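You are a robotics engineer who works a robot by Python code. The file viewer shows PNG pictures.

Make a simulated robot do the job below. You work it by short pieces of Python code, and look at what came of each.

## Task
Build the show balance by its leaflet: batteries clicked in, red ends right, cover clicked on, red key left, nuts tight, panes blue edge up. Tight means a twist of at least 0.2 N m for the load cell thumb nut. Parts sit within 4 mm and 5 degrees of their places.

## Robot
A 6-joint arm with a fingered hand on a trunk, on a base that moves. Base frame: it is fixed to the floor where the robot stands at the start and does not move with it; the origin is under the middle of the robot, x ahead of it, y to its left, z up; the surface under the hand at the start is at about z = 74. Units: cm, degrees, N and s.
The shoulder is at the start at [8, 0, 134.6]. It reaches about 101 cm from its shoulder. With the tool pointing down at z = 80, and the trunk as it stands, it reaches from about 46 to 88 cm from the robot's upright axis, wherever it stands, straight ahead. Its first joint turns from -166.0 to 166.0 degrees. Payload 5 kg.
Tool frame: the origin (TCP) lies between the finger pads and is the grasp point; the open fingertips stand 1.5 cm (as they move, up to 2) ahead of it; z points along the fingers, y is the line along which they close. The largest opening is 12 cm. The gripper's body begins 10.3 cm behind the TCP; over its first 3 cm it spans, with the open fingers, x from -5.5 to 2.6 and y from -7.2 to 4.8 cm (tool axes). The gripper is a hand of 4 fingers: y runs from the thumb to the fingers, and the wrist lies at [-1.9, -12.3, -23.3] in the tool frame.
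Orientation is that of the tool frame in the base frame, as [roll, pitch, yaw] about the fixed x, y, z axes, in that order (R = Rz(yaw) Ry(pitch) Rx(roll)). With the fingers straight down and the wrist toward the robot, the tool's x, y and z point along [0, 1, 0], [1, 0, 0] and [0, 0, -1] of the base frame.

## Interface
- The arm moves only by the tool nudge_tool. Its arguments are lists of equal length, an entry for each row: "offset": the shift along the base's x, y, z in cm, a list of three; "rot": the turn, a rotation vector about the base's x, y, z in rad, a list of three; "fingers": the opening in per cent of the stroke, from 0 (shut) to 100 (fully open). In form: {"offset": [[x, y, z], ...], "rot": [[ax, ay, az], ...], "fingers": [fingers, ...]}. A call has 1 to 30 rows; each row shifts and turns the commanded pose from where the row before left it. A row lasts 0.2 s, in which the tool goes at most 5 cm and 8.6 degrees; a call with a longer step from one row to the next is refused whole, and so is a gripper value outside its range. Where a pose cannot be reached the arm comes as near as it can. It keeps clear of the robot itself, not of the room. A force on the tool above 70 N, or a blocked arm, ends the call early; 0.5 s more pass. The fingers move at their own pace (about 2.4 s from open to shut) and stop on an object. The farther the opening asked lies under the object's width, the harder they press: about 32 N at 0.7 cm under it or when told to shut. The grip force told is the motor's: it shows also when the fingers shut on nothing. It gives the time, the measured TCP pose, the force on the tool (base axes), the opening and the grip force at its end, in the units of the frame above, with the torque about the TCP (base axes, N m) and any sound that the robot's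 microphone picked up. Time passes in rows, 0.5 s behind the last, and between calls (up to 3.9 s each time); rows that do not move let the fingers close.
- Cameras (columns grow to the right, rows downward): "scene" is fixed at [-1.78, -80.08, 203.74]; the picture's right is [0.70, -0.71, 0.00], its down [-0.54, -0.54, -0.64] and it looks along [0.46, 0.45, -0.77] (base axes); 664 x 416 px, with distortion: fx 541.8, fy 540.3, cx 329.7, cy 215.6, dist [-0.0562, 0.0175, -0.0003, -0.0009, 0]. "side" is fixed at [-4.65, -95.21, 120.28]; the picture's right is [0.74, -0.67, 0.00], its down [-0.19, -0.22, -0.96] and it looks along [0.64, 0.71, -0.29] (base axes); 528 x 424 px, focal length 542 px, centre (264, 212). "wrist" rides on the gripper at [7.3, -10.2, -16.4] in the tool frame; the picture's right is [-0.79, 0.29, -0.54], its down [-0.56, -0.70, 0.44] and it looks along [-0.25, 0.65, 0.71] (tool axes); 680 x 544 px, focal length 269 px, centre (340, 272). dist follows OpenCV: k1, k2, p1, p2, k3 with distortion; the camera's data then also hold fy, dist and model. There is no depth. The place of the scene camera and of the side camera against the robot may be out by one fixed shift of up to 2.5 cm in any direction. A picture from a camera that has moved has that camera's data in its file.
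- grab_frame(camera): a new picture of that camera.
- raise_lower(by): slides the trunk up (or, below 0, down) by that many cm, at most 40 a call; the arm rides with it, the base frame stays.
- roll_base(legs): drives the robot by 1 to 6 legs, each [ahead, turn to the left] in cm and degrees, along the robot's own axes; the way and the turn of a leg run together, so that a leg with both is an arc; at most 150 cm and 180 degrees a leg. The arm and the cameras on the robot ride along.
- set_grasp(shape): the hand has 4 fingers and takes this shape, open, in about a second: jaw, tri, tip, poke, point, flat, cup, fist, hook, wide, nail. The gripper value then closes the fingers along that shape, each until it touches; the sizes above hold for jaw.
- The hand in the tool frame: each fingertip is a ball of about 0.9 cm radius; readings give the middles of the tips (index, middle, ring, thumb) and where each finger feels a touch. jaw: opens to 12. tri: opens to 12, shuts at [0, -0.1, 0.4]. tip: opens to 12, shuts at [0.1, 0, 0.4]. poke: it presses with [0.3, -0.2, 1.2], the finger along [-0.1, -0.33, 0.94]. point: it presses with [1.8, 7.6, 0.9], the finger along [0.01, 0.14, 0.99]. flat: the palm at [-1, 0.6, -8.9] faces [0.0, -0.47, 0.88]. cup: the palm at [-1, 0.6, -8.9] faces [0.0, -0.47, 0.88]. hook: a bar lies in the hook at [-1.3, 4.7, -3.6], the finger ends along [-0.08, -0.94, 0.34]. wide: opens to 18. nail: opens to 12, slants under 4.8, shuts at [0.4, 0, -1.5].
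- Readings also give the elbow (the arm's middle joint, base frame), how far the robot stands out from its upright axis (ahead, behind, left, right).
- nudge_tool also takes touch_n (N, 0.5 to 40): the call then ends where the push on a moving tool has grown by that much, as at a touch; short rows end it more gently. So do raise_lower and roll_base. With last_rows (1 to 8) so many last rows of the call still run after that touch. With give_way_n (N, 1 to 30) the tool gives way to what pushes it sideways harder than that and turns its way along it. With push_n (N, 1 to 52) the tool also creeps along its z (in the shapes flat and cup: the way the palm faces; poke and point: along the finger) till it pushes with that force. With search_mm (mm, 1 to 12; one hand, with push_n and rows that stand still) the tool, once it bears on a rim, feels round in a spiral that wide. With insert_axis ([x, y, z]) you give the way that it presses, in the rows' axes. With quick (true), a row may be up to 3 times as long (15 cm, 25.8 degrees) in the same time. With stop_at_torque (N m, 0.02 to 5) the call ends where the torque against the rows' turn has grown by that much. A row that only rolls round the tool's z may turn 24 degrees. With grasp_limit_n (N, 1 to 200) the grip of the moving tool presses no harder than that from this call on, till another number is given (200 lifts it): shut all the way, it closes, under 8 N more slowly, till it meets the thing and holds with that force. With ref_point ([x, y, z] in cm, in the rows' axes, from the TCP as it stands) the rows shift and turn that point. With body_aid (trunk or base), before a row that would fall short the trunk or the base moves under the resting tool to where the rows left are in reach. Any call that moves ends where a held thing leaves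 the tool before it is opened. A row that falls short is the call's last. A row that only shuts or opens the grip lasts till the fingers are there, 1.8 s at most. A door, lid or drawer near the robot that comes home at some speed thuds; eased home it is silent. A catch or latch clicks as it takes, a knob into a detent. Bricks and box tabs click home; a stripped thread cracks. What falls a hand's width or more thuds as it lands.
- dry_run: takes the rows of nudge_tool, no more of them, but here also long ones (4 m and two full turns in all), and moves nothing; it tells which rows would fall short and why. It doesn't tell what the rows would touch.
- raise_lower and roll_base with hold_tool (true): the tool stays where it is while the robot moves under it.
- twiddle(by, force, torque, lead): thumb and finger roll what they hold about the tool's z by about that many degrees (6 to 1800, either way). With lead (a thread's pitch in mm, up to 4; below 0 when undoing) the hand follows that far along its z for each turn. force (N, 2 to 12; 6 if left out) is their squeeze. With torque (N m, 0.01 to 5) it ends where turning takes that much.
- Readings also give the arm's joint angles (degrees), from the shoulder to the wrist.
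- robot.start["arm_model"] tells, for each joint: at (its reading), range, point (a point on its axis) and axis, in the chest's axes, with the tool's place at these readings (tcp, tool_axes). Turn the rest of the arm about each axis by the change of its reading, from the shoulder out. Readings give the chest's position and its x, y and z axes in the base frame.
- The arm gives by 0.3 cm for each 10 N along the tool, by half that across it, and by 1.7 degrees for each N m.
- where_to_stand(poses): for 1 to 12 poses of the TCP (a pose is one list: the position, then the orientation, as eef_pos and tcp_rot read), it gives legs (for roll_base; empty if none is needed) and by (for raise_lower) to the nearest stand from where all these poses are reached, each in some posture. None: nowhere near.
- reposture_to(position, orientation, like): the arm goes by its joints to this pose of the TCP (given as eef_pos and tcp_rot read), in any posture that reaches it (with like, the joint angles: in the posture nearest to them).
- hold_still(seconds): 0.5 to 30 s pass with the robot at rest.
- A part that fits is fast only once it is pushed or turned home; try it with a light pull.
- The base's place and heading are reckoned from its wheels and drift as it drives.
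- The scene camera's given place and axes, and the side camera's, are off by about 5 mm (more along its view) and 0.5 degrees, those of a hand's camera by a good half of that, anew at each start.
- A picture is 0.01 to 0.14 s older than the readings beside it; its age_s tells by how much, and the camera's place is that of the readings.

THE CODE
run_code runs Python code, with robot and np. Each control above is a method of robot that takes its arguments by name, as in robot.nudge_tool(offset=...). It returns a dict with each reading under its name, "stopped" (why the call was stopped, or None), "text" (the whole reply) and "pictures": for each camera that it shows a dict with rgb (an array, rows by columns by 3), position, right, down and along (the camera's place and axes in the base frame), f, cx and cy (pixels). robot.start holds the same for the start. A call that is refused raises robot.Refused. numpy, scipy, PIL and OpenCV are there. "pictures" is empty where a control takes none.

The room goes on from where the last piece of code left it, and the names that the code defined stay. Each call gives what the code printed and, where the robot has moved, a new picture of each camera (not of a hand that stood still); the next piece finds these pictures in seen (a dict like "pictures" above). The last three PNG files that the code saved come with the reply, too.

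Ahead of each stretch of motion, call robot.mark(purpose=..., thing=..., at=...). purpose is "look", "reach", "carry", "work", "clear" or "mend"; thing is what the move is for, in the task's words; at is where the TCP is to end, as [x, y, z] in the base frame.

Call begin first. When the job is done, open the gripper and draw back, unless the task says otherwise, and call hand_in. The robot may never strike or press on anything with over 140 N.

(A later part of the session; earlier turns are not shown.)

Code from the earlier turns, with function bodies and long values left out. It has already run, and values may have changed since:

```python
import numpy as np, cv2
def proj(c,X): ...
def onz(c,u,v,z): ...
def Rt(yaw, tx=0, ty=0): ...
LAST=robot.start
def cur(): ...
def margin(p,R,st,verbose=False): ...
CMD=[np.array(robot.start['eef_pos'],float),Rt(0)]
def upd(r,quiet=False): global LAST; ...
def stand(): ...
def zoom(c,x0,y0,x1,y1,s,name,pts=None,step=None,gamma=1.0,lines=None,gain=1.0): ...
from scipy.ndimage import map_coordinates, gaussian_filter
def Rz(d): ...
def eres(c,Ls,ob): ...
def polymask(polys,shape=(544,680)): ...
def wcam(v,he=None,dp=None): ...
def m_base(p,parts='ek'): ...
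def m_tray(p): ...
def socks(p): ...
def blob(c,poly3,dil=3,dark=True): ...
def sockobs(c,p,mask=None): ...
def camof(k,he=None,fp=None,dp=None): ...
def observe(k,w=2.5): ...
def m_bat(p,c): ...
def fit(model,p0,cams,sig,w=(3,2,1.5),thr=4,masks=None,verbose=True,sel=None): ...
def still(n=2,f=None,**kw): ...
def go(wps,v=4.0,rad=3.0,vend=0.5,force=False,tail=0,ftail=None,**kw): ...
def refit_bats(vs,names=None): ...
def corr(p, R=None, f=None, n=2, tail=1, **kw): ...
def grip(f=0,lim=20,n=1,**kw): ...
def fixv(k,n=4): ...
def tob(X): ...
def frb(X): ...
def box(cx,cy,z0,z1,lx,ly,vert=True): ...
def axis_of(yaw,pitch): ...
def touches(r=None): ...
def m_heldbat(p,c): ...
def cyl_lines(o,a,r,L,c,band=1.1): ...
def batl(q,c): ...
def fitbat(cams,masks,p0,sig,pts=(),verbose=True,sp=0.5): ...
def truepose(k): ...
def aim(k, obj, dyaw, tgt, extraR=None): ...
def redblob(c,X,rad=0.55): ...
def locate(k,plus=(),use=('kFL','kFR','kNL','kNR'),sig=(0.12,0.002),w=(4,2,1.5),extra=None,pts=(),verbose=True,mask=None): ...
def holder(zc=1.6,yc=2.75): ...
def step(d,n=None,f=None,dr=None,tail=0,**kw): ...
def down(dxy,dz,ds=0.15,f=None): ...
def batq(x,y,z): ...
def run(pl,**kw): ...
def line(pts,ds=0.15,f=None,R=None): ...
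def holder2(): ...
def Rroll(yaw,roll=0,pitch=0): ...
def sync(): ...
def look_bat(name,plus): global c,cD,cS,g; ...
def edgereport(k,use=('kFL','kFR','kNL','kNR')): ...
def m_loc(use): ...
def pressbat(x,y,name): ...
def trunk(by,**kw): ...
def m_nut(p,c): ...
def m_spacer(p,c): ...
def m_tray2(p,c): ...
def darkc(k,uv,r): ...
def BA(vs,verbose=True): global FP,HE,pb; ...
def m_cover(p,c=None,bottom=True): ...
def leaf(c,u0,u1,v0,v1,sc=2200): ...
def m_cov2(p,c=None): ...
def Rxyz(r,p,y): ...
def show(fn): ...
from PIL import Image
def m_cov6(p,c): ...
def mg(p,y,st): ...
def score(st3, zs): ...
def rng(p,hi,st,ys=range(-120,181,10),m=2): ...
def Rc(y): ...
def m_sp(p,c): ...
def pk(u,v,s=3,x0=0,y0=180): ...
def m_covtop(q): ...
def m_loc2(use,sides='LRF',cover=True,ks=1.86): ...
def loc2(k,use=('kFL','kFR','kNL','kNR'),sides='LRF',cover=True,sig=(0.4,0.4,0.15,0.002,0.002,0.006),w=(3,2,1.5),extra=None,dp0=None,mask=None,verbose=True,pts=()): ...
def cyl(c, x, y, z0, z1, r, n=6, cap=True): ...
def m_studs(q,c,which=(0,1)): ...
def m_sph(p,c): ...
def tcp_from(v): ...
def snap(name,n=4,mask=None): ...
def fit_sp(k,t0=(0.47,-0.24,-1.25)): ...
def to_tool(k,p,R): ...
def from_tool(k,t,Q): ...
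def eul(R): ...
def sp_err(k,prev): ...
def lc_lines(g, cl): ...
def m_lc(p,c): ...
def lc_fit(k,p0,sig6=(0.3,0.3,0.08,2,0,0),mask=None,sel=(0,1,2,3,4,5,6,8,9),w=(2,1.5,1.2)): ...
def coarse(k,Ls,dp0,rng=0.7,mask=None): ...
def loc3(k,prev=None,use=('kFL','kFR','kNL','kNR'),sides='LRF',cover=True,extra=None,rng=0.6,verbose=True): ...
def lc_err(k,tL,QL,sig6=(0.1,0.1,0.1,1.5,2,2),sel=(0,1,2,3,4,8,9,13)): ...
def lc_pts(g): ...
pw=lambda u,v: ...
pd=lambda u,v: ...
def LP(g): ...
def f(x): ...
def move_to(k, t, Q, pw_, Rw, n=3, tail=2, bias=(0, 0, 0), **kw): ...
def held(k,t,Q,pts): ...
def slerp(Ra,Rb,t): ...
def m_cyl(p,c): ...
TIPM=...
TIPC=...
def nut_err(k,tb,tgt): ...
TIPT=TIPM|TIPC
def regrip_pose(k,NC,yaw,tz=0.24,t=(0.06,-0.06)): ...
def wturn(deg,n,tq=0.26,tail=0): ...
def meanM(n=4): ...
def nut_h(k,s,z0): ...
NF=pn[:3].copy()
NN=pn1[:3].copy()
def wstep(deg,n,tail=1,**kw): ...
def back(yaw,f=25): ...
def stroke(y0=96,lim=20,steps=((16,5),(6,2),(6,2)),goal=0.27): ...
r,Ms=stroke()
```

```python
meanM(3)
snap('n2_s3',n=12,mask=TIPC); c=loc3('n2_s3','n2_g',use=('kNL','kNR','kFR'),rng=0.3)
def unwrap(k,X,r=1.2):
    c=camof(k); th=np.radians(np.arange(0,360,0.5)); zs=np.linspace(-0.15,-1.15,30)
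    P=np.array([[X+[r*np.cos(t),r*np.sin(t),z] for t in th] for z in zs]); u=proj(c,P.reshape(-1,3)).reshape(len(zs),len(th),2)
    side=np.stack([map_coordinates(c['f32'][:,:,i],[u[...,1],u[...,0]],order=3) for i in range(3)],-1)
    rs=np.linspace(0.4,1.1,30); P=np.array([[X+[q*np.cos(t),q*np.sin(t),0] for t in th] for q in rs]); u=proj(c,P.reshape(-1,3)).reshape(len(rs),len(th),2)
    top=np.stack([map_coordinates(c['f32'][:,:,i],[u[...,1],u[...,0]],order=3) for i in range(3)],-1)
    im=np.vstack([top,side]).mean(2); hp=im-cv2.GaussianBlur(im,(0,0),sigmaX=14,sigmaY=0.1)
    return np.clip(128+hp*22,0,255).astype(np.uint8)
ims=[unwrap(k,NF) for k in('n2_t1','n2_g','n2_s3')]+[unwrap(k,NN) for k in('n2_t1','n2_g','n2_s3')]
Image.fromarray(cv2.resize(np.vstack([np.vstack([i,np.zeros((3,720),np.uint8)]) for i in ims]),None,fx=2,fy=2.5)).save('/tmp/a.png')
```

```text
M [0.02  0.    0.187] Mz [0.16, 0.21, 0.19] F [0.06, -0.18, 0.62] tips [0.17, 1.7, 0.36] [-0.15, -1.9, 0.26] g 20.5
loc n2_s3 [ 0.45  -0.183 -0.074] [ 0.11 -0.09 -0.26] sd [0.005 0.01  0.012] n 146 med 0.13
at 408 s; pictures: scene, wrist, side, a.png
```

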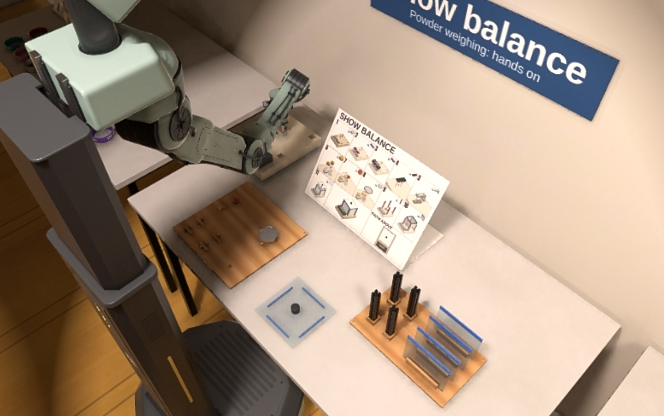

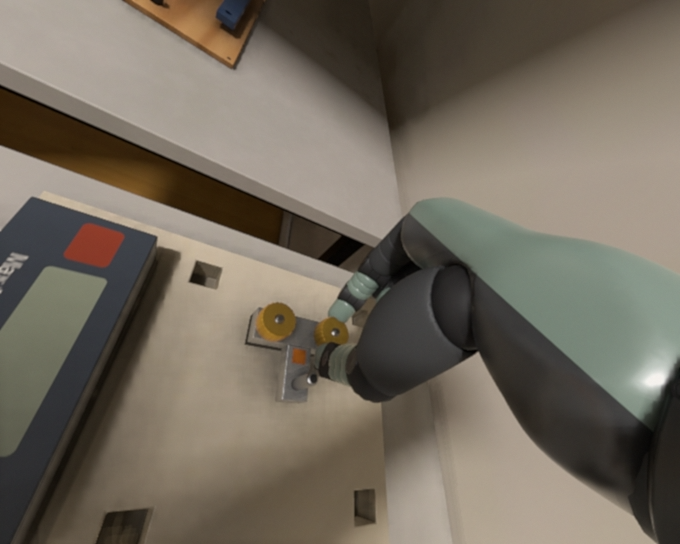

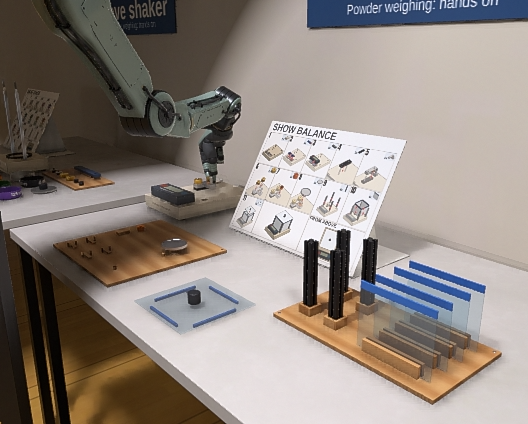

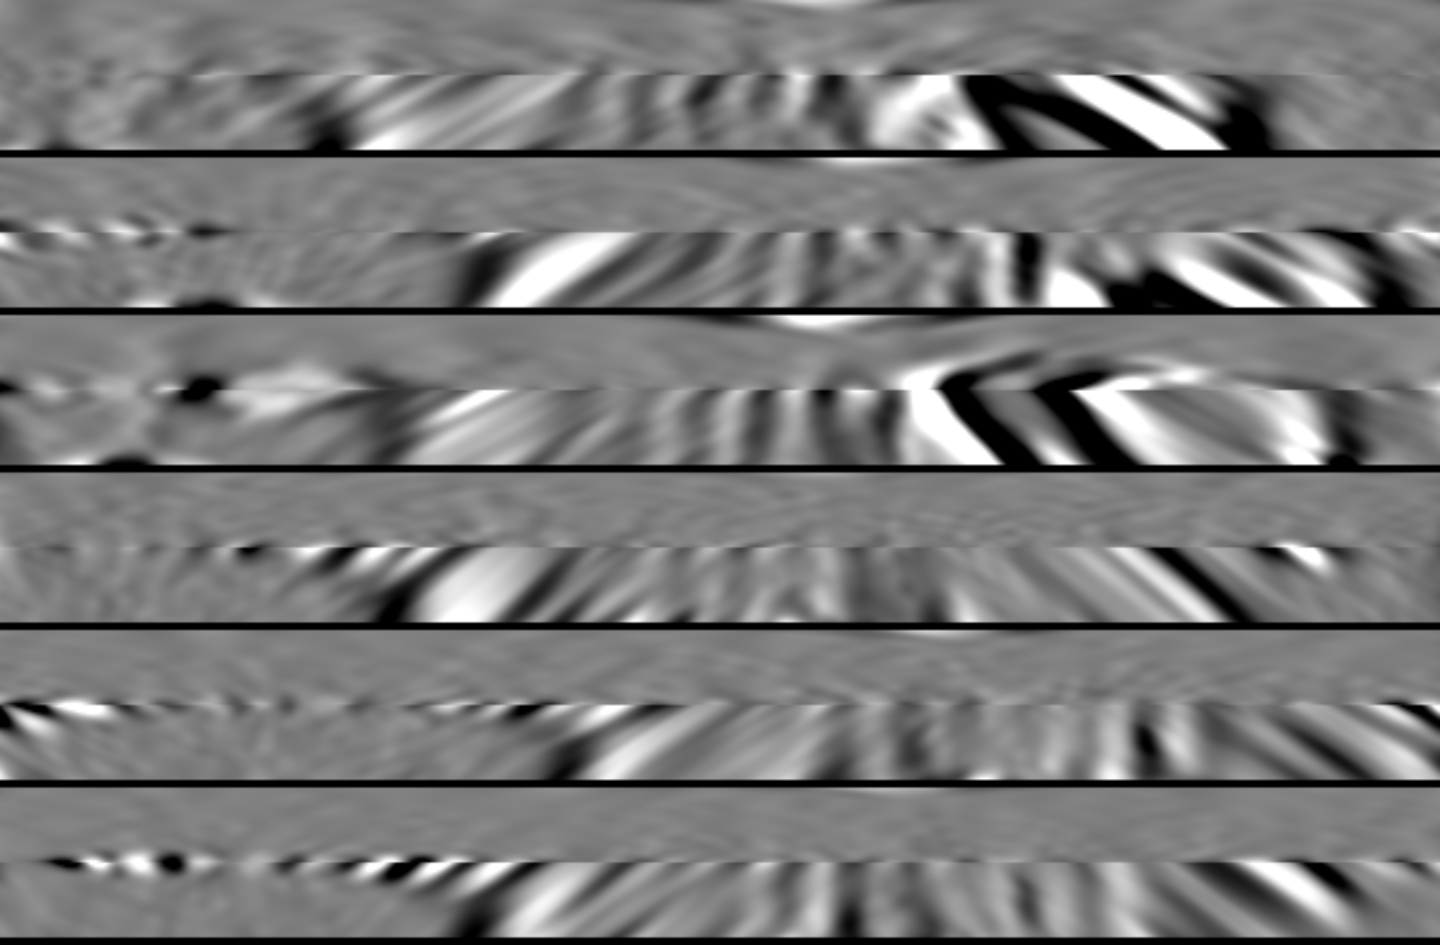

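```python
r=wstep(6,3); meanM(3); print(LAST['touch'])
```

```text
yaw 62.2 M [0.03, 0.01, 0.24] F [0.1, -0.6, 0.4] tips [0.17, 1.7, 0.36] [-0.09, -2.03, 0.39] touch [[0.07, 1.07, 0.4], None, None, [0.0, -1.25, 0.41]] None []
M [-0.007  0.007  0.257] Mz [0.25, 0.26, 0.26] F [0.57, -0.57, 0.37] tips [0.17, 1.7, 0.36] [-0.09, -2.03, 0.39] g 20.0
[[0.13, 1.05, 0.39], None, None, [0.04, -1.41, 0.41]]
at 410 s; pictures: scene, wrist, side
```

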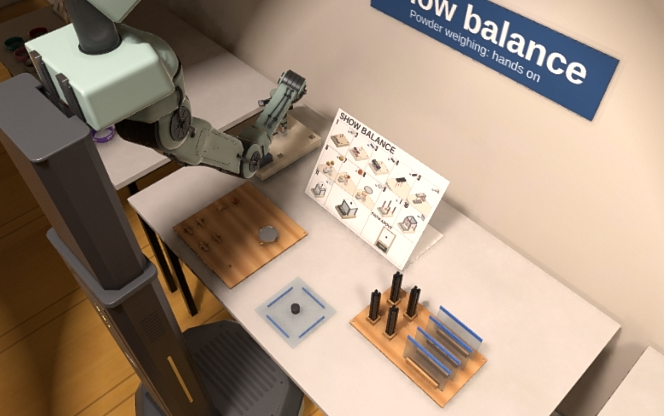

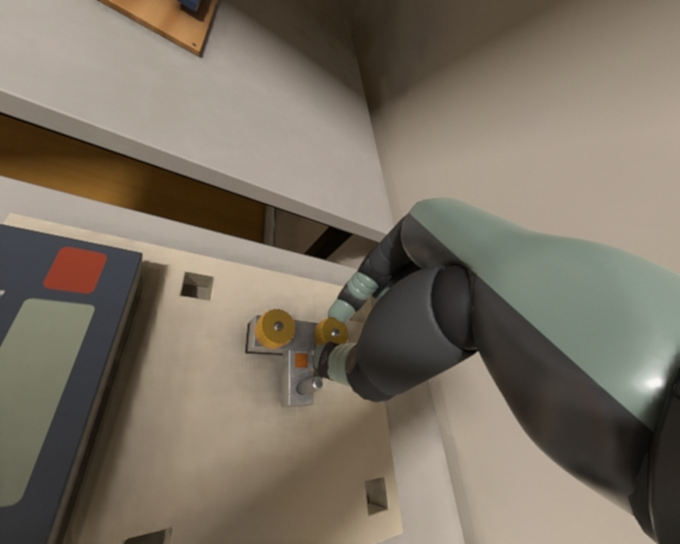

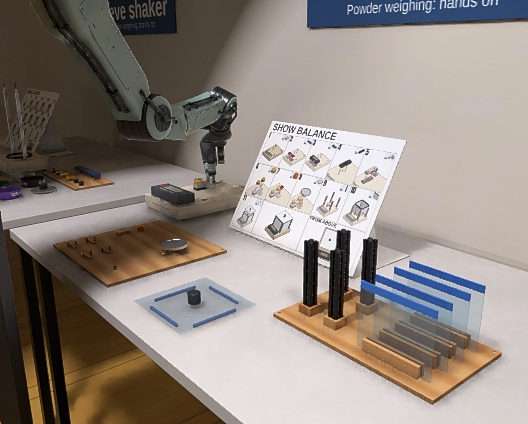

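```python
r=wstep(3.5,2); meanM(2); print(LAST['touch'])
```

```text
yaw 58.9 M [-0.01, -0.03, 0.31] F [1.8, -0.2, 0.5] tips [0.17, 1.7, 0.36] [-0.24, -2.0, 0.3] touch [[-0.03, 1.14, 0.41], None, None, [-0.02, -1.51, 0.53]] None []
M [-0.01  -0.02   0.375] Mz [0.38, 0.37] F [2.08, -0.83, 0.48] tips [0.17, 1.7, 0.36] [-0.24, -2.0, 0.3] g 19.9
[[0.02, 1.06, 0.44], None, None, [-0.02, -1.51, 0.54]]
at 412 s; pictures: scene, wrist, side
```

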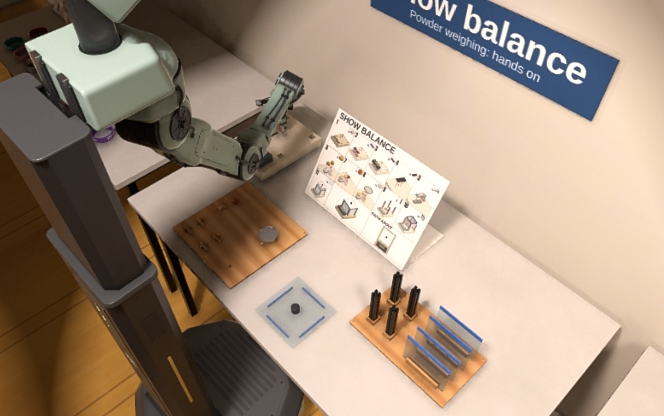

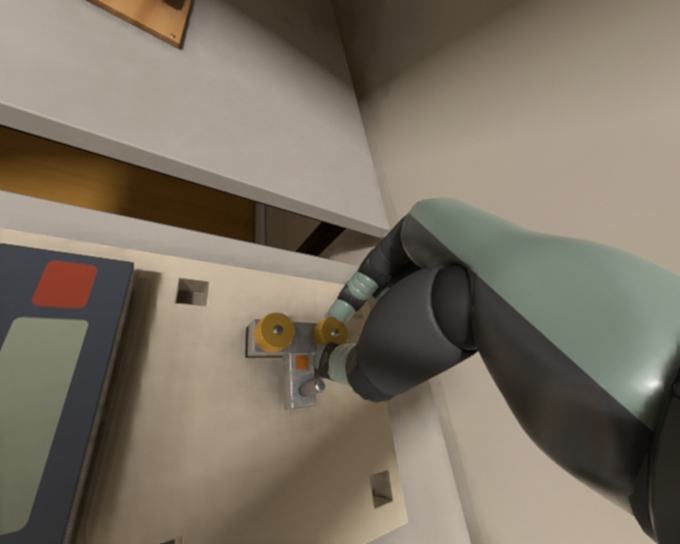

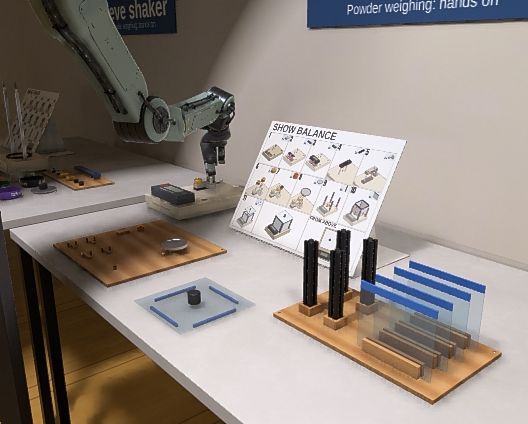

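```python
robot.mark(purpose='work',thing='thumb nut',at=[85.1,35.4,81.3])
p=CMD[0].copy(); Ra=CMD[1].copy(); Rb=Rt(96)
dN=NN-NF; dN[2]=0
pl=[(p,Ra,23),(p+[0,0,0.1],slerp(Ra,Rb,0.2),23),(p+[0,0,0.8],slerp(Ra,Rb,0.45),25),(p+[0,0,2.0],slerp(Ra,Rb,0.7),26),(p+0.1*dN+[0,0,3.0],slerp(Ra,Rb,0.9),27),(p+0.45*dN+[0,0,3.3],Rb,27),(p+0.85*dN+[0,0,3.0],Rb,27),(p+dN+[0,0,2.2],Rb,27),(p+dN+[0,0,1.6],Rb,27),(p+dN+[0,0,1.6],Rb,27)]
print([round(margin(q[0],q[1],stand()),1) for q in pl])
r=run(pl); snap('n1_c0',mask=TIPT); c=loc3('n1_c0','n2_s3',use=('kNL','kNR','kFR'),rng=0.3); pn=nut_h('n1_c0',[-2.17,3.61],3.3)
zoom(c,270,280,390,400,8,'/tmp/a.png',gamma=0.7)
```

```text
[np.float64(21.7), np.float64(18.7), np.float64(15.1), np.float64(11.7), np.float64(9.7), np.float64(11.7), np.float64(15.7), np.float64(16.3), np.float64(15.5), np.float64(15.5)]
Traceback (most recent call last):
  File "code146", line 6, in <module>
    r=run(pl); snap('n1_c0',mask=TIPT); c=loc3('n1_c0','n2_s3',use=('kNL','kNR','kFR'),rng=0.3); pn=nut_h('n1_c0',[-2.17,3.61],3.3)
  File "code38", line 7, in run
    res=upd(robot.nudge_tool(offset=o,rot=r,fingers=f,**kw)); FING[0]=f[-1]; st=res['stopped']
            ~~~~~~~~~~~~~~~~^^^^^^^^^^^^^^^^^^^^^^^^^^^^^^^
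Refused: row 3 steps farther than a row can; nothing moved
at 412 s; pictures: scene, wrist, side
```

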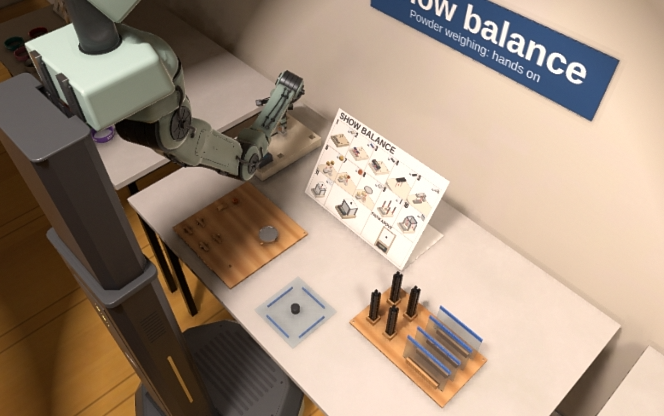

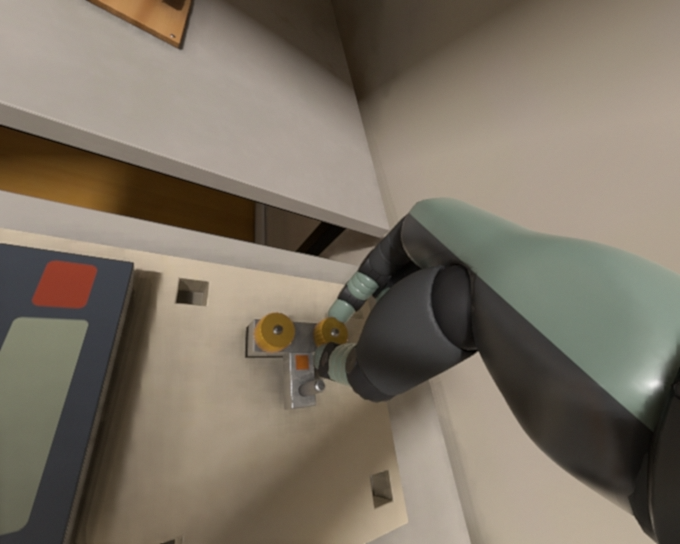

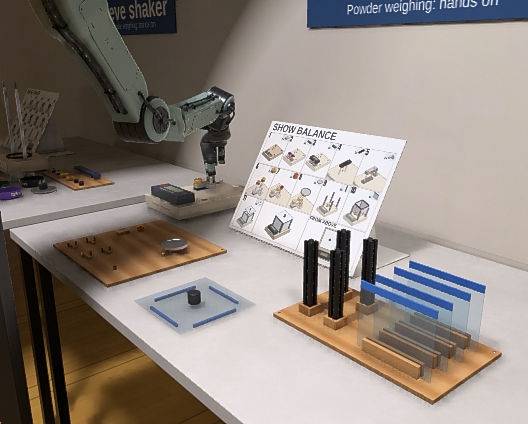

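```python
Rb=Rt(92)
pl=[(p,Ra,23),(p+[0,0,0.1],slerp(Ra,Rb,0.2),23),(p+[0,0,0.8],slerp(Ra,Rb,0.43),25),(p+[0,0,2.0],slerp(Ra,Rb,0.66),26),(p+0.1*dN+[0,0,3.0],slerp(Ra,Rb,0.87),27),(p+0.45*dN+[0,0,3.3],Rb,27),(p+0.85*dN+[0,0,3.0],Rb,27),(p+dN+[0,0,2.2],Rb,27),(p+dN+[0,0,1.6],Rb,27),(p+dN+[0,0,1.6],Rb,27)]
r=run(pl); snap('n1_c0',mask=TIPT); c=loc3('n1_c0','n2_s3',use=('kNL','kNR','kFR'),rng=0.3); pn=nut_h('n1_c0',[-2.17,3.61],3.3)
zoom(c,270,280,390,400,8,'/tmp/a.png',gamma=0.7)
```

```text
t 415.1 pos [85.05, 35.36, 82.82] yaw 92.0 z [ 0.003  0.005 -1.   ] F [0.0, -0.5, 0.1] M [-0.03, 0.01, 0.02] w 3.17 g 0.0 stop None
   >> joints allow a turn about the tool's z of: [170.0, -30.0]
   cmd [85.15 35.44 82.95] err [-0.1  -0.08 -0.13]
loc n1_c0 [ 0.335 -0.122  0.027] [ 0.23 -0.15 -0.41] sd [0.008 0.012 0.01 ] n 172 med 0.13
fit [85.481 35.147 81.306  0.     0.     1.142  1.297  0.133] sd [0.023 0.026 0.049 0.    0.    0.012 0.02  0.022] n [33] med [0.2]
nut top [-2.195  3.624  3.311] tool [ 0.01 -0.04  1.44]
at 415 s; pictures: scene, wrist, side, a.png
```

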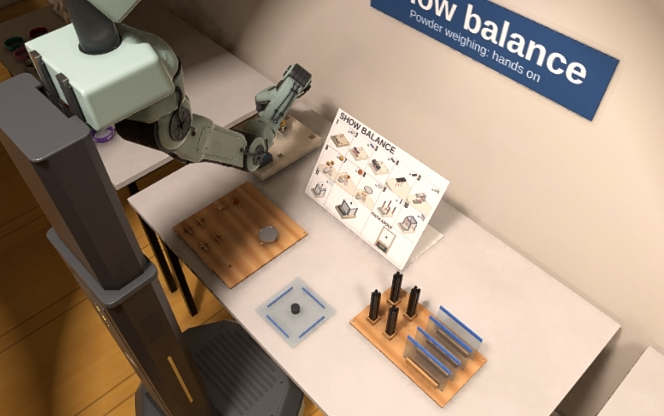

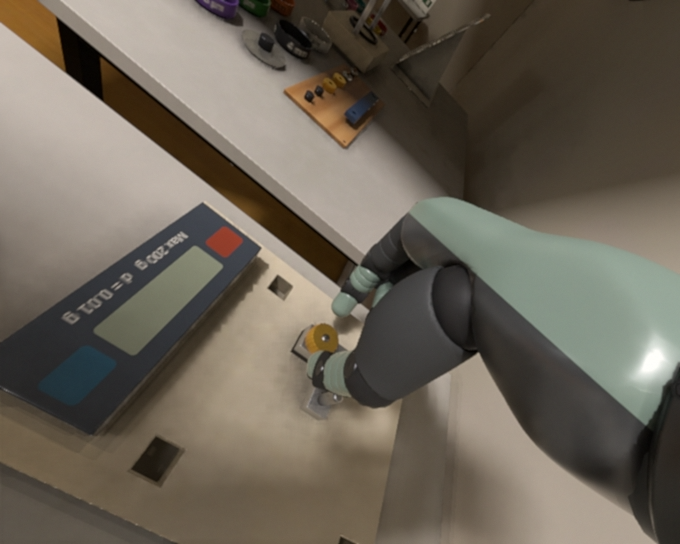

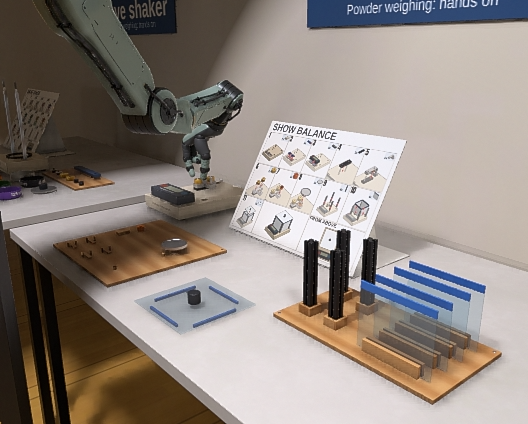

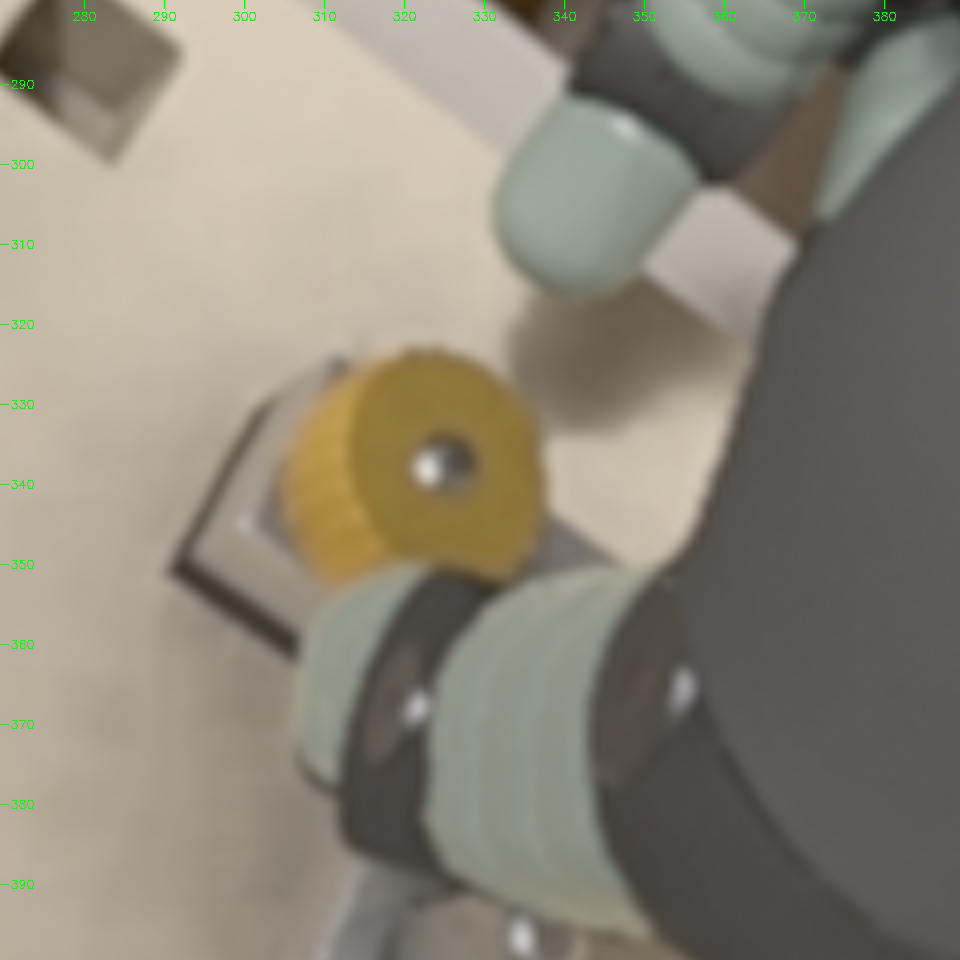

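```python
r=run(step([0.07,0,-1.48],n=4,tail=1),touch_n=4)
r=grip(0,20,3)
for a,n in((8,3),(6,2),(6,2),(6,2),(5,2),(4,2)):
    r=wstep(a,n,tail=2)
    if r['stopped'] or r['moment'][2]>=0.22: break
meanM(3); print(LAST['touch'])
```

```text
t 416.3 pos [85.23, 35.48, 81.49] yaw 92.0 z [ 0.003  0.005 -1.   ] F [0.3, 0.4, 0.2] M [0.0, 0.02, 0.0] w 3.17 g 0.1 stop None
   >> joints allow a turn about the tool's z of: [160.0, -30.0]
   cmd [85.22 35.44 81.47] err [0.01 0.04 0.02]
t 418.2 pos [85.16, 35.39, 81.47] yaw 91.6 z [ 0.005  0.007 -1.   ] F [0.2, -1.7, 0.3] M [-0.04, 0.01, -0.09] w 1.72 g 20.4 stop None
   >> mean force: [0.04, -1.23, 0.17]
   >> touch: [[0.15, 1.21, 0.47], -, -, [-0.09, -1.31, 0.39]]
   >> joints allow a turn about the tool's z of: [160.0, -30.0]
[[0.1, 1.68, 0.43], [-1.14, -0.35, -6.77], [-3.3, -0.71, -7.65], [-0.02, -2.05, 0.42]]
yaw 84.0 M [-0.01, -0.01, 0.04] F [-3.6, -2.7, 0.3] tips [0.2, 1.74, 0.52] [-0.12, -1.99, 0.34] touch [[0.14, 1.1, 0.53], None, None, [-0.2, -1.21, 0.37]] None []
yaw 78.1 M [-0.05, 0.04, 0.1] F [-2.5, -2.2, -0.9] tips [0.17, 1.6, 0.45] [-0.31, -2.02, 0.28] touch [[0.25, 1.09, 0.4], None, None, [-0.21, -1.28, 0.4]] None []
yaw 72.2 M [0.02, 0.01, 0.21] F [-1.4, -1.6, -0.3] tips [0.17, 1.67, 0.53] [-0.39, -1.88, 0.28] touch [[0.12, 1.11, 0.39], None, None, [-0.18, -1.23, 0.27]] None []
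yaw 66.4 M [-0.01, 0.0, 0.28] F [-0.6, -3.0, 0.6] tips [0.19, 1.59, 0.48] [-0.3, -1.97, 0.38] touch [[0.03, 1.1, 0.41], None, None, [-0.07, -1.32, 0.42]] None []
M [0.    0.013 0.26 ] Mz [0.26, 0.24, 0.28] F [0.53, -2.74, -0.13] tips [0.18, 1.6, 0.41] [-0.04, -1.98, 0.31] g 20.2
[[0.12, 1.13, 0.42], None, None, [0.19, -1.29, 0.35]]
at 424 s; pictures: scene, wrist, side
```

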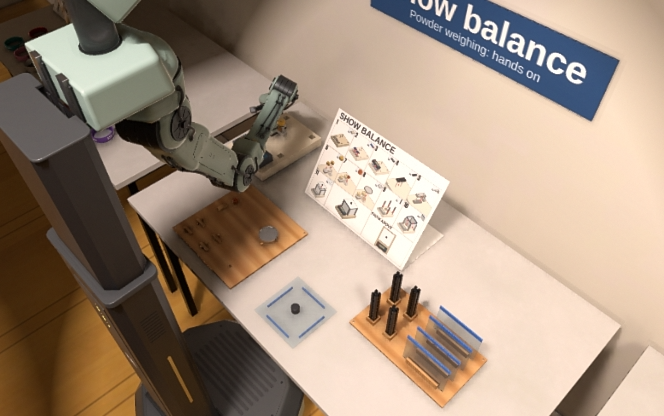

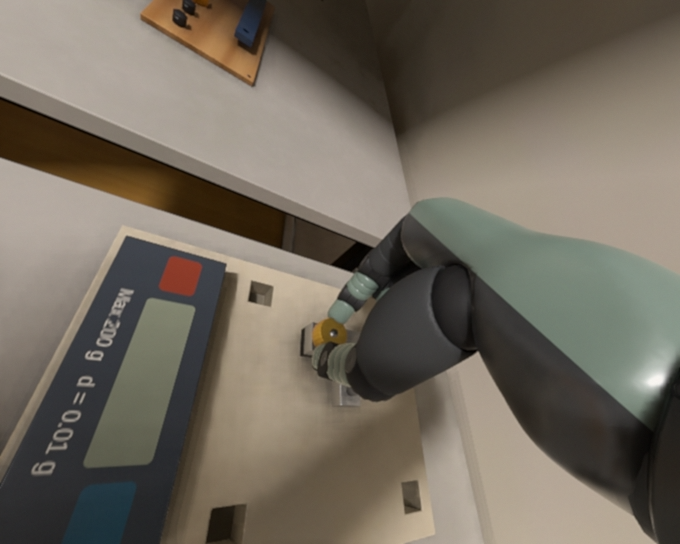

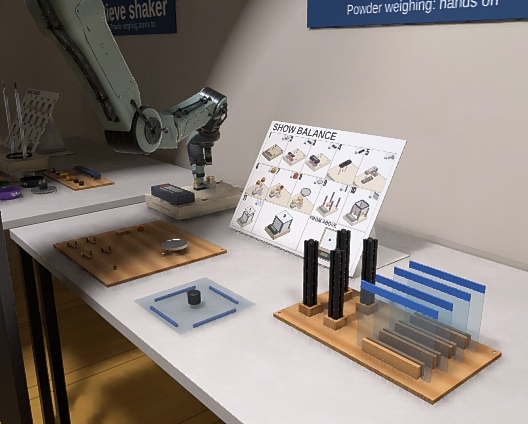

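```python
robot.mark(purpose='clear',thing='thumb nut',at=[83,34,87])
p=CMD[0].copy(); Ra=CMD[1].copy(); Rb=Rt(55)
pl=[(p,Ra,25),(p+[0,0,0.6],Ra,26),(p+[0,0,1.8],Ra,26),(p+[-0.1,0,3.2],Ra,26),(p+[-0.7,-0.3,4.5],slerp(Ra,Rb,0.3),26),(p+[-1.7,-0.9,5.3],slerp(Ra,Rb,0.7),26),(p+[-2.3,-1.2,5.5],Rb,26)]
r=run(pl)
snap('n_done',mask=TIPM); c=loc3('n_done','n1_c0',rng=0.3)
u=proj(c,np.array([frb([0,2,2.5])]))[0]; zoom(c,u[0]-55,u[1]-45,u[0]+55,u[1]+45,11,'/tmp/a.png',gamma=0.7)
for x in(16,17,18):
  for z in(135,137):
    st=(x,0,0,z); f=lambda p,y,hs:round(min(margin(np.array([p[0],p[1],h]),Rt(y),st) for h in hs),1)
    print(x,z,'bush',[f((57.55,21.7),y,(76.3,81)) for y in(-30,-15,0,70,85)],'pan',[f((55.6,3.35),y,(76.5,82)) for y in(-60,55,62,70,78,85)],'pin',[f((87.1,31.55),y,(81,85)) for y in(-10,0,45,70)],'kFL',[f((94.5,38.2),y,(h,)) for y in(-3,) for h in(84,86,88,90)])
cs=[camof(k) for k in('lc_low','lc_down','lc_lift')]
ims=[]
for k in('lc_hover','lc_low','lc_down'):
    c_=camof(k); u=proj(c_,np.array([[57.65,21.5,75.6]]))[0]; ims.append(cv2.resize(zoom(c_,u[0]-20,u[1]-20,u[0]+20,u[1]+20,11,None,gamma=0.6),(440,440)))
Image.fromarray(np.hstack(ims)).save('/tmp/b.png')
```

```text
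t 426.3 pos [82.99, 34.34, 86.98] yaw 54.7 z [ 0.005  0.001 -1.   ] F [-0.4, -0.1, 0.4] M [0.03, -0.01, -0.01] w 3.02 g 0.1 stop None
   >> joints allow a turn about the tool's z of: [150.0, -90.0]
   cmd [82.92 34.24 86.97] err [0.07 0.1  0.01]
loc n_done [ 0.451 -0.249 -0.05 ] [ 0.03 -0.24 -0.41] sd [0.01  0.018 0.013] n 220 med 0.17
16 135 bush [np.float64(9.9), np.float64(9.6), np.float64(6.0), np.float64(10.7), np.float64(15.5)] pan [np.float64(1.2), np.float64(0.5), np.float64(3.5), np.float64(4.7), np.float64(0.3), np.float64(-3.4)] pin [np.float64(21.2), np.float64(23.8), np.float64(21.2), np.float64(10.6)] kFL [np.float64(0.2), np.float64(2.4), np.float64(4.4), np.float64(6.3)]
16 137 bush [np.float64(12.6), np.float64(9.2), np.float64(5.6), np.float64(10.2), np.float64(16.1)] pan [np.float64(0.8), np.float64(0.0), np.float64(3.0), np.float64(6.3), np.float64(3.0), np.float64(-0.7)] pin [np.float64(18.4), np.float64(21.0), np.float64(18.4), np.float64(8.0)] kFL [np.float64(-2.1), np.float64(0.2), np.float64(2.4), np.float64(4.4)]
17 135 bush [np.float64(9.1), np.float64(8.8), np.float64(5.1), np.float64(8.9), np.float64(14.8)] pan [np.float64(-0.2), np.float64(-1.3), np.float64(1.6), np.float64(4.4), np.float64(0.0), np.float64(-3.7)] pin [np.float64(23.5), np.float64(26.1), np.float64(23.7), np.float64(13.2)] kFL [np.float64(2.6), np.float64(4.8), np.float64(6.8), np.float64(8.7)]
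17 137 bush [np.float64(11.9), np.float64(8.4), np.float64(4.7), np.float64(8.4), np.float64(14.3)] pan [np.float64(-0.6), np.float64(-1.8), np.float64(1.2), np.float64(4.5), np.float64(2.7), np.float64(-1.0)] pin [np.float64(20.6), np.float64(23.3), np.float64(20.9), np.float64(10.5)] kFL [np.float64(0.2), np.float64(2.6), np.float64(4.8), np.float64(6.8)]
18 135 bush [np.float64(8.4), np.float64(8.1), np.float64(4.3), np.float64(7.1), np.float64(12.9)] pan [np.float64(-1.6), np.float64(-3.1), np.float64(-0.2), np.float64(3.2), np.float64(-0.2), np.float64(-4.0)] pin [np.float64(25.7), np.float64(28.4), np.float64(26.2), np.float64(15.8)] kFL [np.float64(4.9), np.float64(7.1), np.float64(9.2), np.float64(11.1)]
18 137 bush [np.float64(11.1), np.float64(7.7), np.float64(3.9), np.float64(6.6), np.float64(12.4)] pan [np.float64(-2.0), np.float64(-3.6), np.float64(-0.6), np.float64(2.7), np.float64(2.5), np.float64(-1.3)] pin [np.float64(22.8), np.float64(25.5), np.float64(23.3), np.float64(13.0)] kFL [np.float64(2.5), np.float64(4.9), np.float64(7.1), np.float64(9.2)]
at 426 s; pictures: scene, wrist, side, a.png, b.png
```

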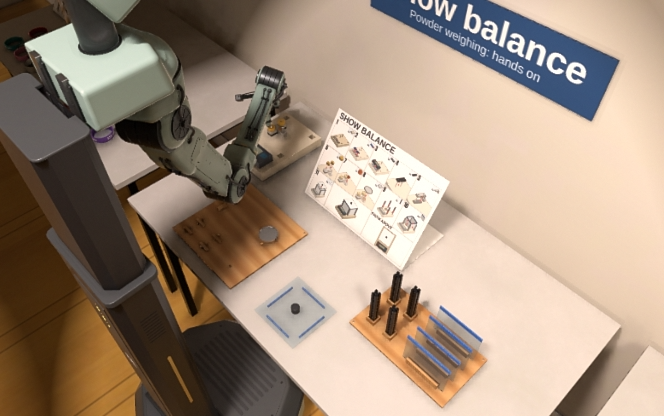

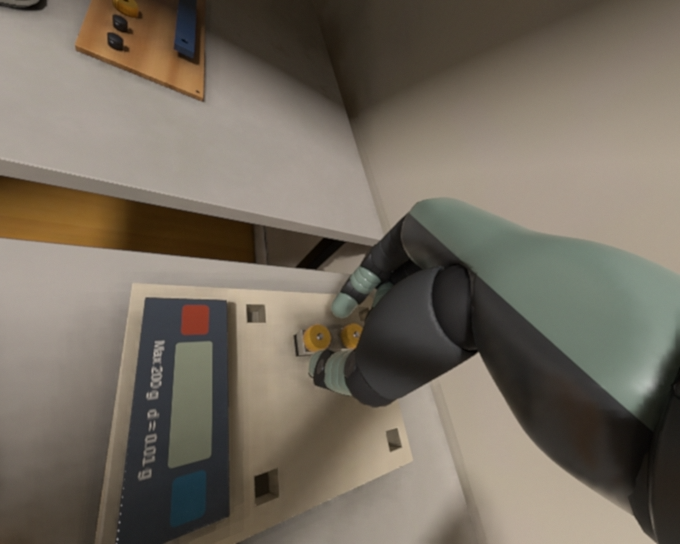

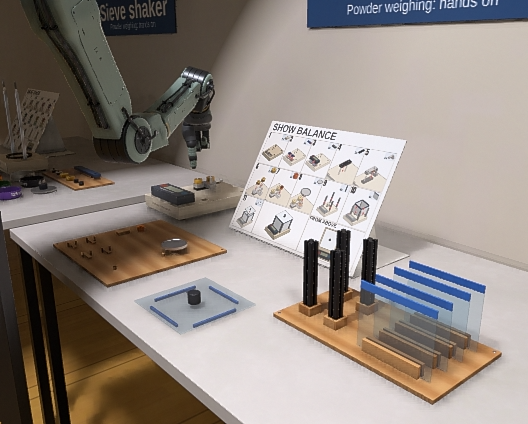

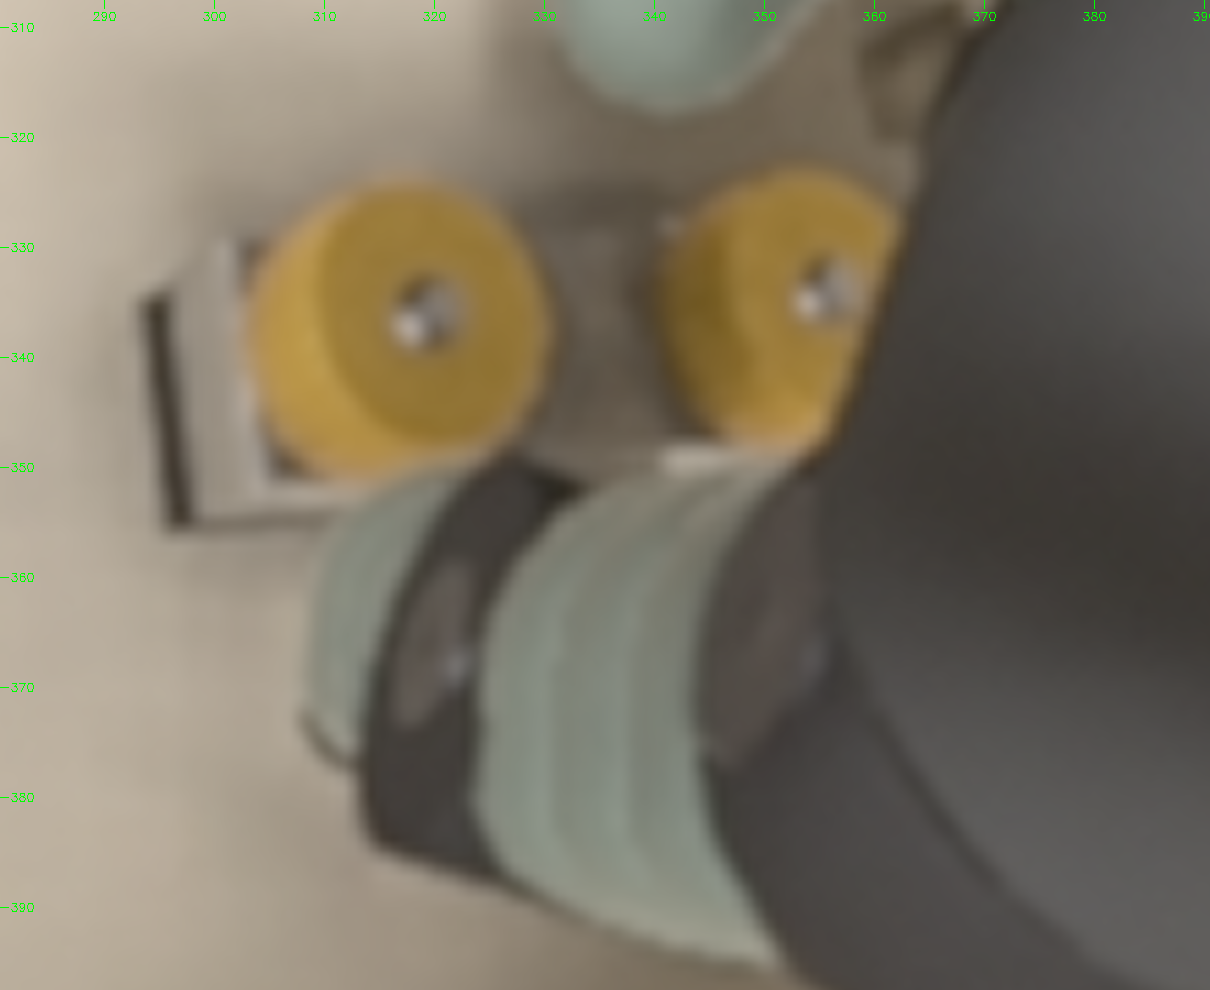

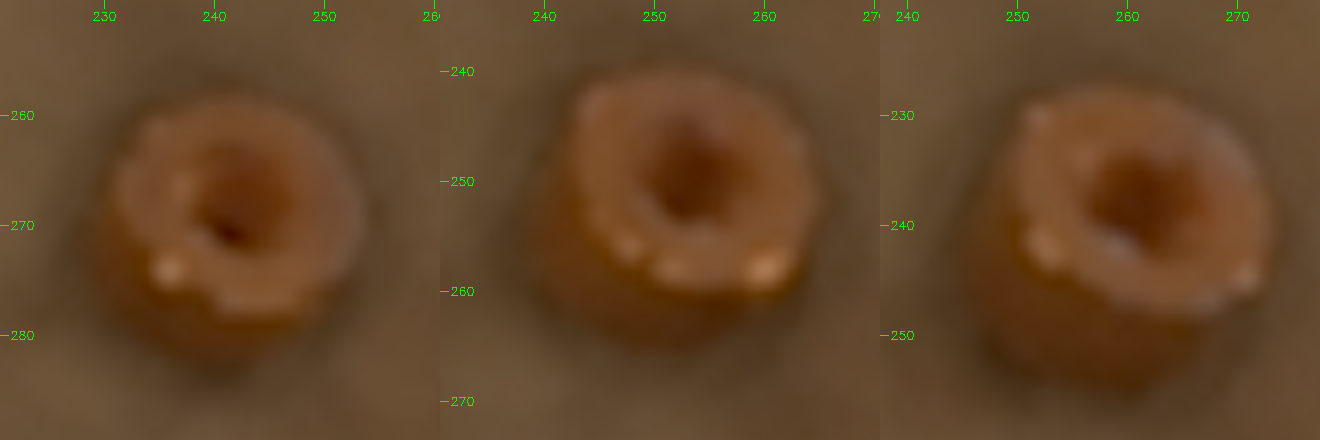

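```python
robot.mark(purpose='reach',thing='bush',at=[57.55,21.7,76.4])
r=upd(robot.roll_base(legs=[[-5.5,0]])); print(stand()); sync()
Rn=Rt(-12); nt=np.array([57.52,21.68,0])-Rn@[0.08,0,0]
r=go([(np.array([64,26,85.5]),Rt(5),25),(np.array([nt[0]+0.6,nt[1]+0.4,81.5]),Rt(-11),25),(np.array([nt[0],nt[1],78.9]),Rn,25)],v=4.5,rad=4,tail=2)
TIPB=polymask([[(680,255),(560,232),(490,205),(440,194),(410,203),(360,255),(338,285),(327,305),(335,321),(356,320),(364,325),(353,346),(330,347),(318,346),(306,355),(303,372),(310,390),(345,402),(375,414),(400,405),(482,365),(540,450),(640,544),(680,544)]])
snap('bu_hover',mask=TIPB); c=camof('bu_hover')
X=np.array([57.52,21.68,76.1]); dp=coarse('bu_hover',m_cyl(np.r_[X,0,0,0.85,1.2,0.4],c),np.zeros(6),0.6); print(dp)
pu=fit(m_cyl,np.r_[X-dp[:3],0,0,0.85,1.2,0.4],[c],[0.3,0.3,0.07,0,0,0.1,0.15,0.1],masks=[TIPB],w=(2,1.5,1.2))
pT,RT_=truepose('bu_hover'); print(pT,to_tool('bu_hover',pu[:3],np.eye(3))[0])
a=zoom(c,285,305,345,365,11,None,gamma=0.6,lines=m_cyl(pu,c)); b=zoom(c,285,305,345,365,11,None,gamma=0.6); Image.fromarray(np.hstack([a,b])).save('/tmp/a.png')
```

```text
t 427.7 pos [77.27, 34.32, 87.16] yaw 54.9 z [ 0.006  0.002 -1.   ] F [-0.3, -0.6, -0.4] M [-0.01, -0.06, -0.02] w 3.02 g 0.0 stop None
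(17.49, 0.0, 0.7, 136.89)
rows 15 min margin 7.5 at 12; every row is in reach
t 430.8 pos [57.77, 21.58, 78.76] yaw -11.9 z [-0.    -0.002 -1.   ] F [0.0, 0.4, 0.1] M [-0.02, 0.02, 0.0] w 3.02 g 0.1 stop None
   >> mean force: [0.18, -0.21, 0.09]
   >> joints allow a turn about the tool's z of: [40.0, -140.0]
   cmd [57.5 21.6 78.9] err [ 0.27 -0.02 -0.14]
[-0.11 -0.04  0.    0.    0.    0.  ]
fit [57.636 21.695 76.104  0.     0.     0.894  1.579  0.423] sd [0.033 0.035 0.069 0.    0.    0.013 0.093 0.016] n [32] med [0.23]
[57.81147648 21.64467205 78.73869824] [ 0.01732082 -0.17680063  2.63456366]
at 431 s; pictures: scene, wrist, side, a.png
```

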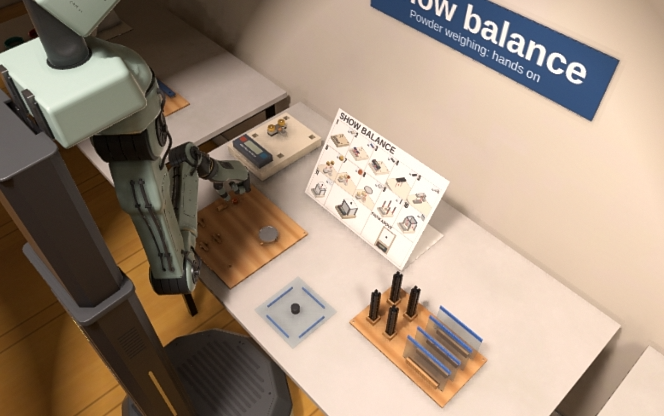

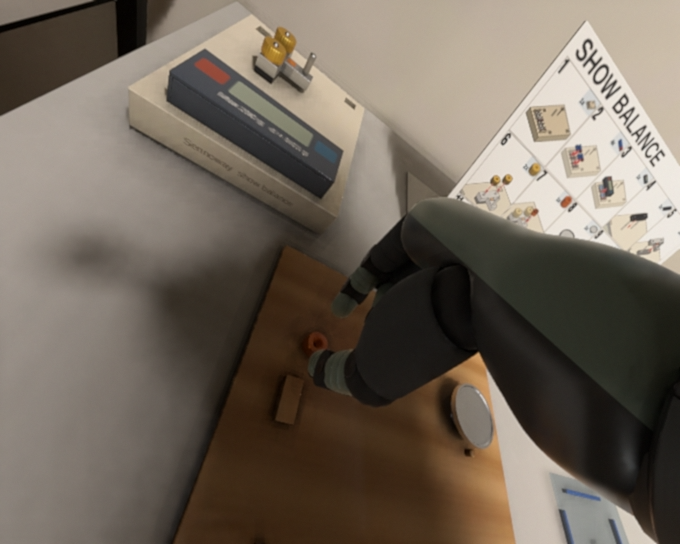

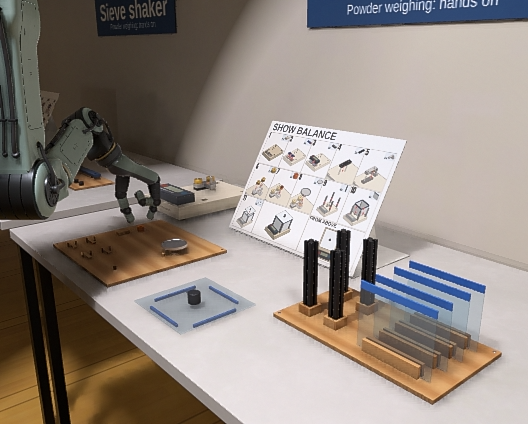

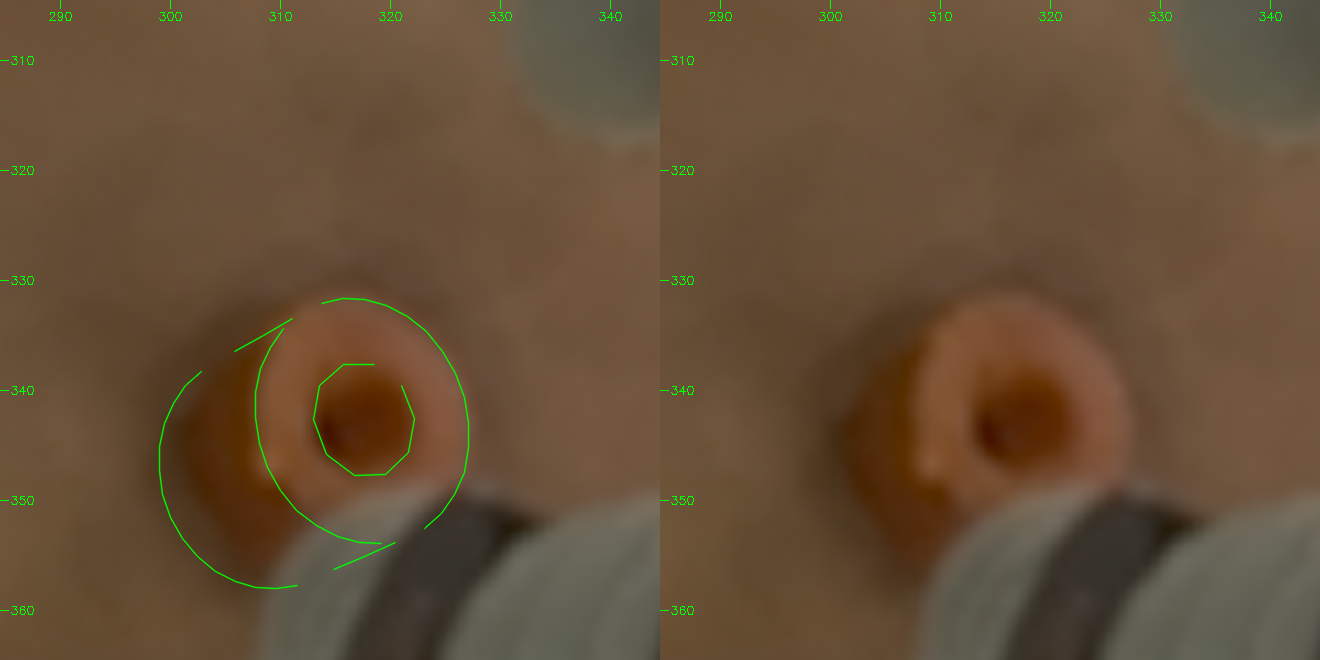

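```python
print([to_tool('bu_hover',onz(c,u,v,75.3),np.eye(3))[0].round(2) for u,v in((285,374),(303,378))])
d=pu[:3]-RT_@[0.08,-0.08,0]-pT; d[2]=0; print(d)
p=CMD[0].copy()
r=run([(p+d*min(k/2,1)+[0,0,-h],CMD[1],25) for k,h in enumerate([0.5,1.1,1.6,1.9,2.05,2.2,2.35,2.5,2.65],1)],touch_n=2)
snap('bu_down',mask=TIPB); c=camof('bu_down'); pu[6]=1.2; pu=fit(m_cyl,pu,[c],[0.3,0.3,0.07,0,0,0.03,0.05,0.05],masks=[TIPB],w=(2,1.5,1.2)); t_=to_tool('bu_down',pu[:3],np.eye(3))[0]; print(t_,r['fingertips'])
zoom(c,300,300,360,360,14,'/tmp/b.png',gamma=0.6,lines=m_cyl(pu,c))
if abs(t_[0]-0.08)<0.15 and abs(t_[1])<0.35 and r['stopped']:
    r=grip(0,7,2)
    robot.mark(purpose='carry',thing='bush',at=[87.1,31.5,81.5])
    p=CMD[0].copy()
    r=run([(p+[0,0,h],CMD[1],0) for h in(0.3,0.9,1.8,2.8,3.5)]); print(r['fingertips'])
    snap('bu_lift',mask=TIPC); c=camof('bu_lift'); zoom(c,300,300,360,360,14,'/tmp/a.png',gamma=0.6)
```

```text
[array([ 1.21, -3.27,  3.44]), array([-0.24, -2.89,  3.45])]
[-0.11367912 -0.04423687  0.        ]
t 432.9 pos [57.68, 21.4, 76.66] yaw -11.6 z [-0.004 -0.001 -1.   ] F [0.4, -0.1, 0.3] M [0.04, 0.02, 0.01] w 3.08 g 0.1 stop stopped in row 8: the force on the tool changed by as much as was asked; the commanded pose now lies on the row's line, as far along as the tool got
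   >> touch: [-, -, -, [0.34, -3.09, 1.2]]
   >> joints allow a turn about the tool's z of: [50.0, -30.0]
   >> stopped in row 8: the force on the tool changed by as much as was asked; the commanded pose now lies on the row's line, as far along as the tool got
fit [57.63  21.706 76.109  0.     0.     0.925  1.169  0.461] sd [0.034 0.038 0.069 0.    0.    0.01  0.052 0.018] n [32] med [0.22]
[ 0.10944956 -0.08360336  0.54437984] [[0.09, 2.45, 0.44], [-1.23, -0.55, -5.61], [-3.35, -0.81, -6.51], [-0.02, -2.37, 0.3]]
t 434.6 pos [57.56, 21.57, 76.76] yaw -11.6 z [-0.002 -0.001 -1.   ] F [-1.0, -0.7, 1.3] M [0.04, 0.03, 0.0] w 1.44 g 7.4 stop None
   >> mean force: [0.25, 0.14, 0.39]
   >> touch: [[-0.06, 0.75, 0.6], -, -, [0.13, -1.06, 0.74]]
   >> joints allow a turn about the tool's z of: [50.0, -30.0]
[[0.25, 1.41, 0.42], [-1.1, -0.38, -6.44], [-3.39, -0.78, -7.13], [0.03, -1.71, 0.31]]
t 435.9 pos [57.64, 21.55, 78.07] yaw -11.6 z [-0.002 -0.001 -1.   ] F [0.1, -0.9, -0.7] M [-0.03, 0.04, 0.0] w 0.0 g 2.3 stop stopped in row 4: the held thing left the tool; the commanded pose is now the measured one
   >> joints allow a turn about the tool's z of: [40.0, -140.0]
   >> stopped in row 4: the held thing left the tool; the commanded pose is now the measured one
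[[0.24, 0.77, 0.6], [-1.16, -0.47, -5.6], [-3.26, -0.86, -6.47], [0.07, -0.99, 0.34]]
at 436 s; pictures: scene, wrist, side, b.png, a.png
```

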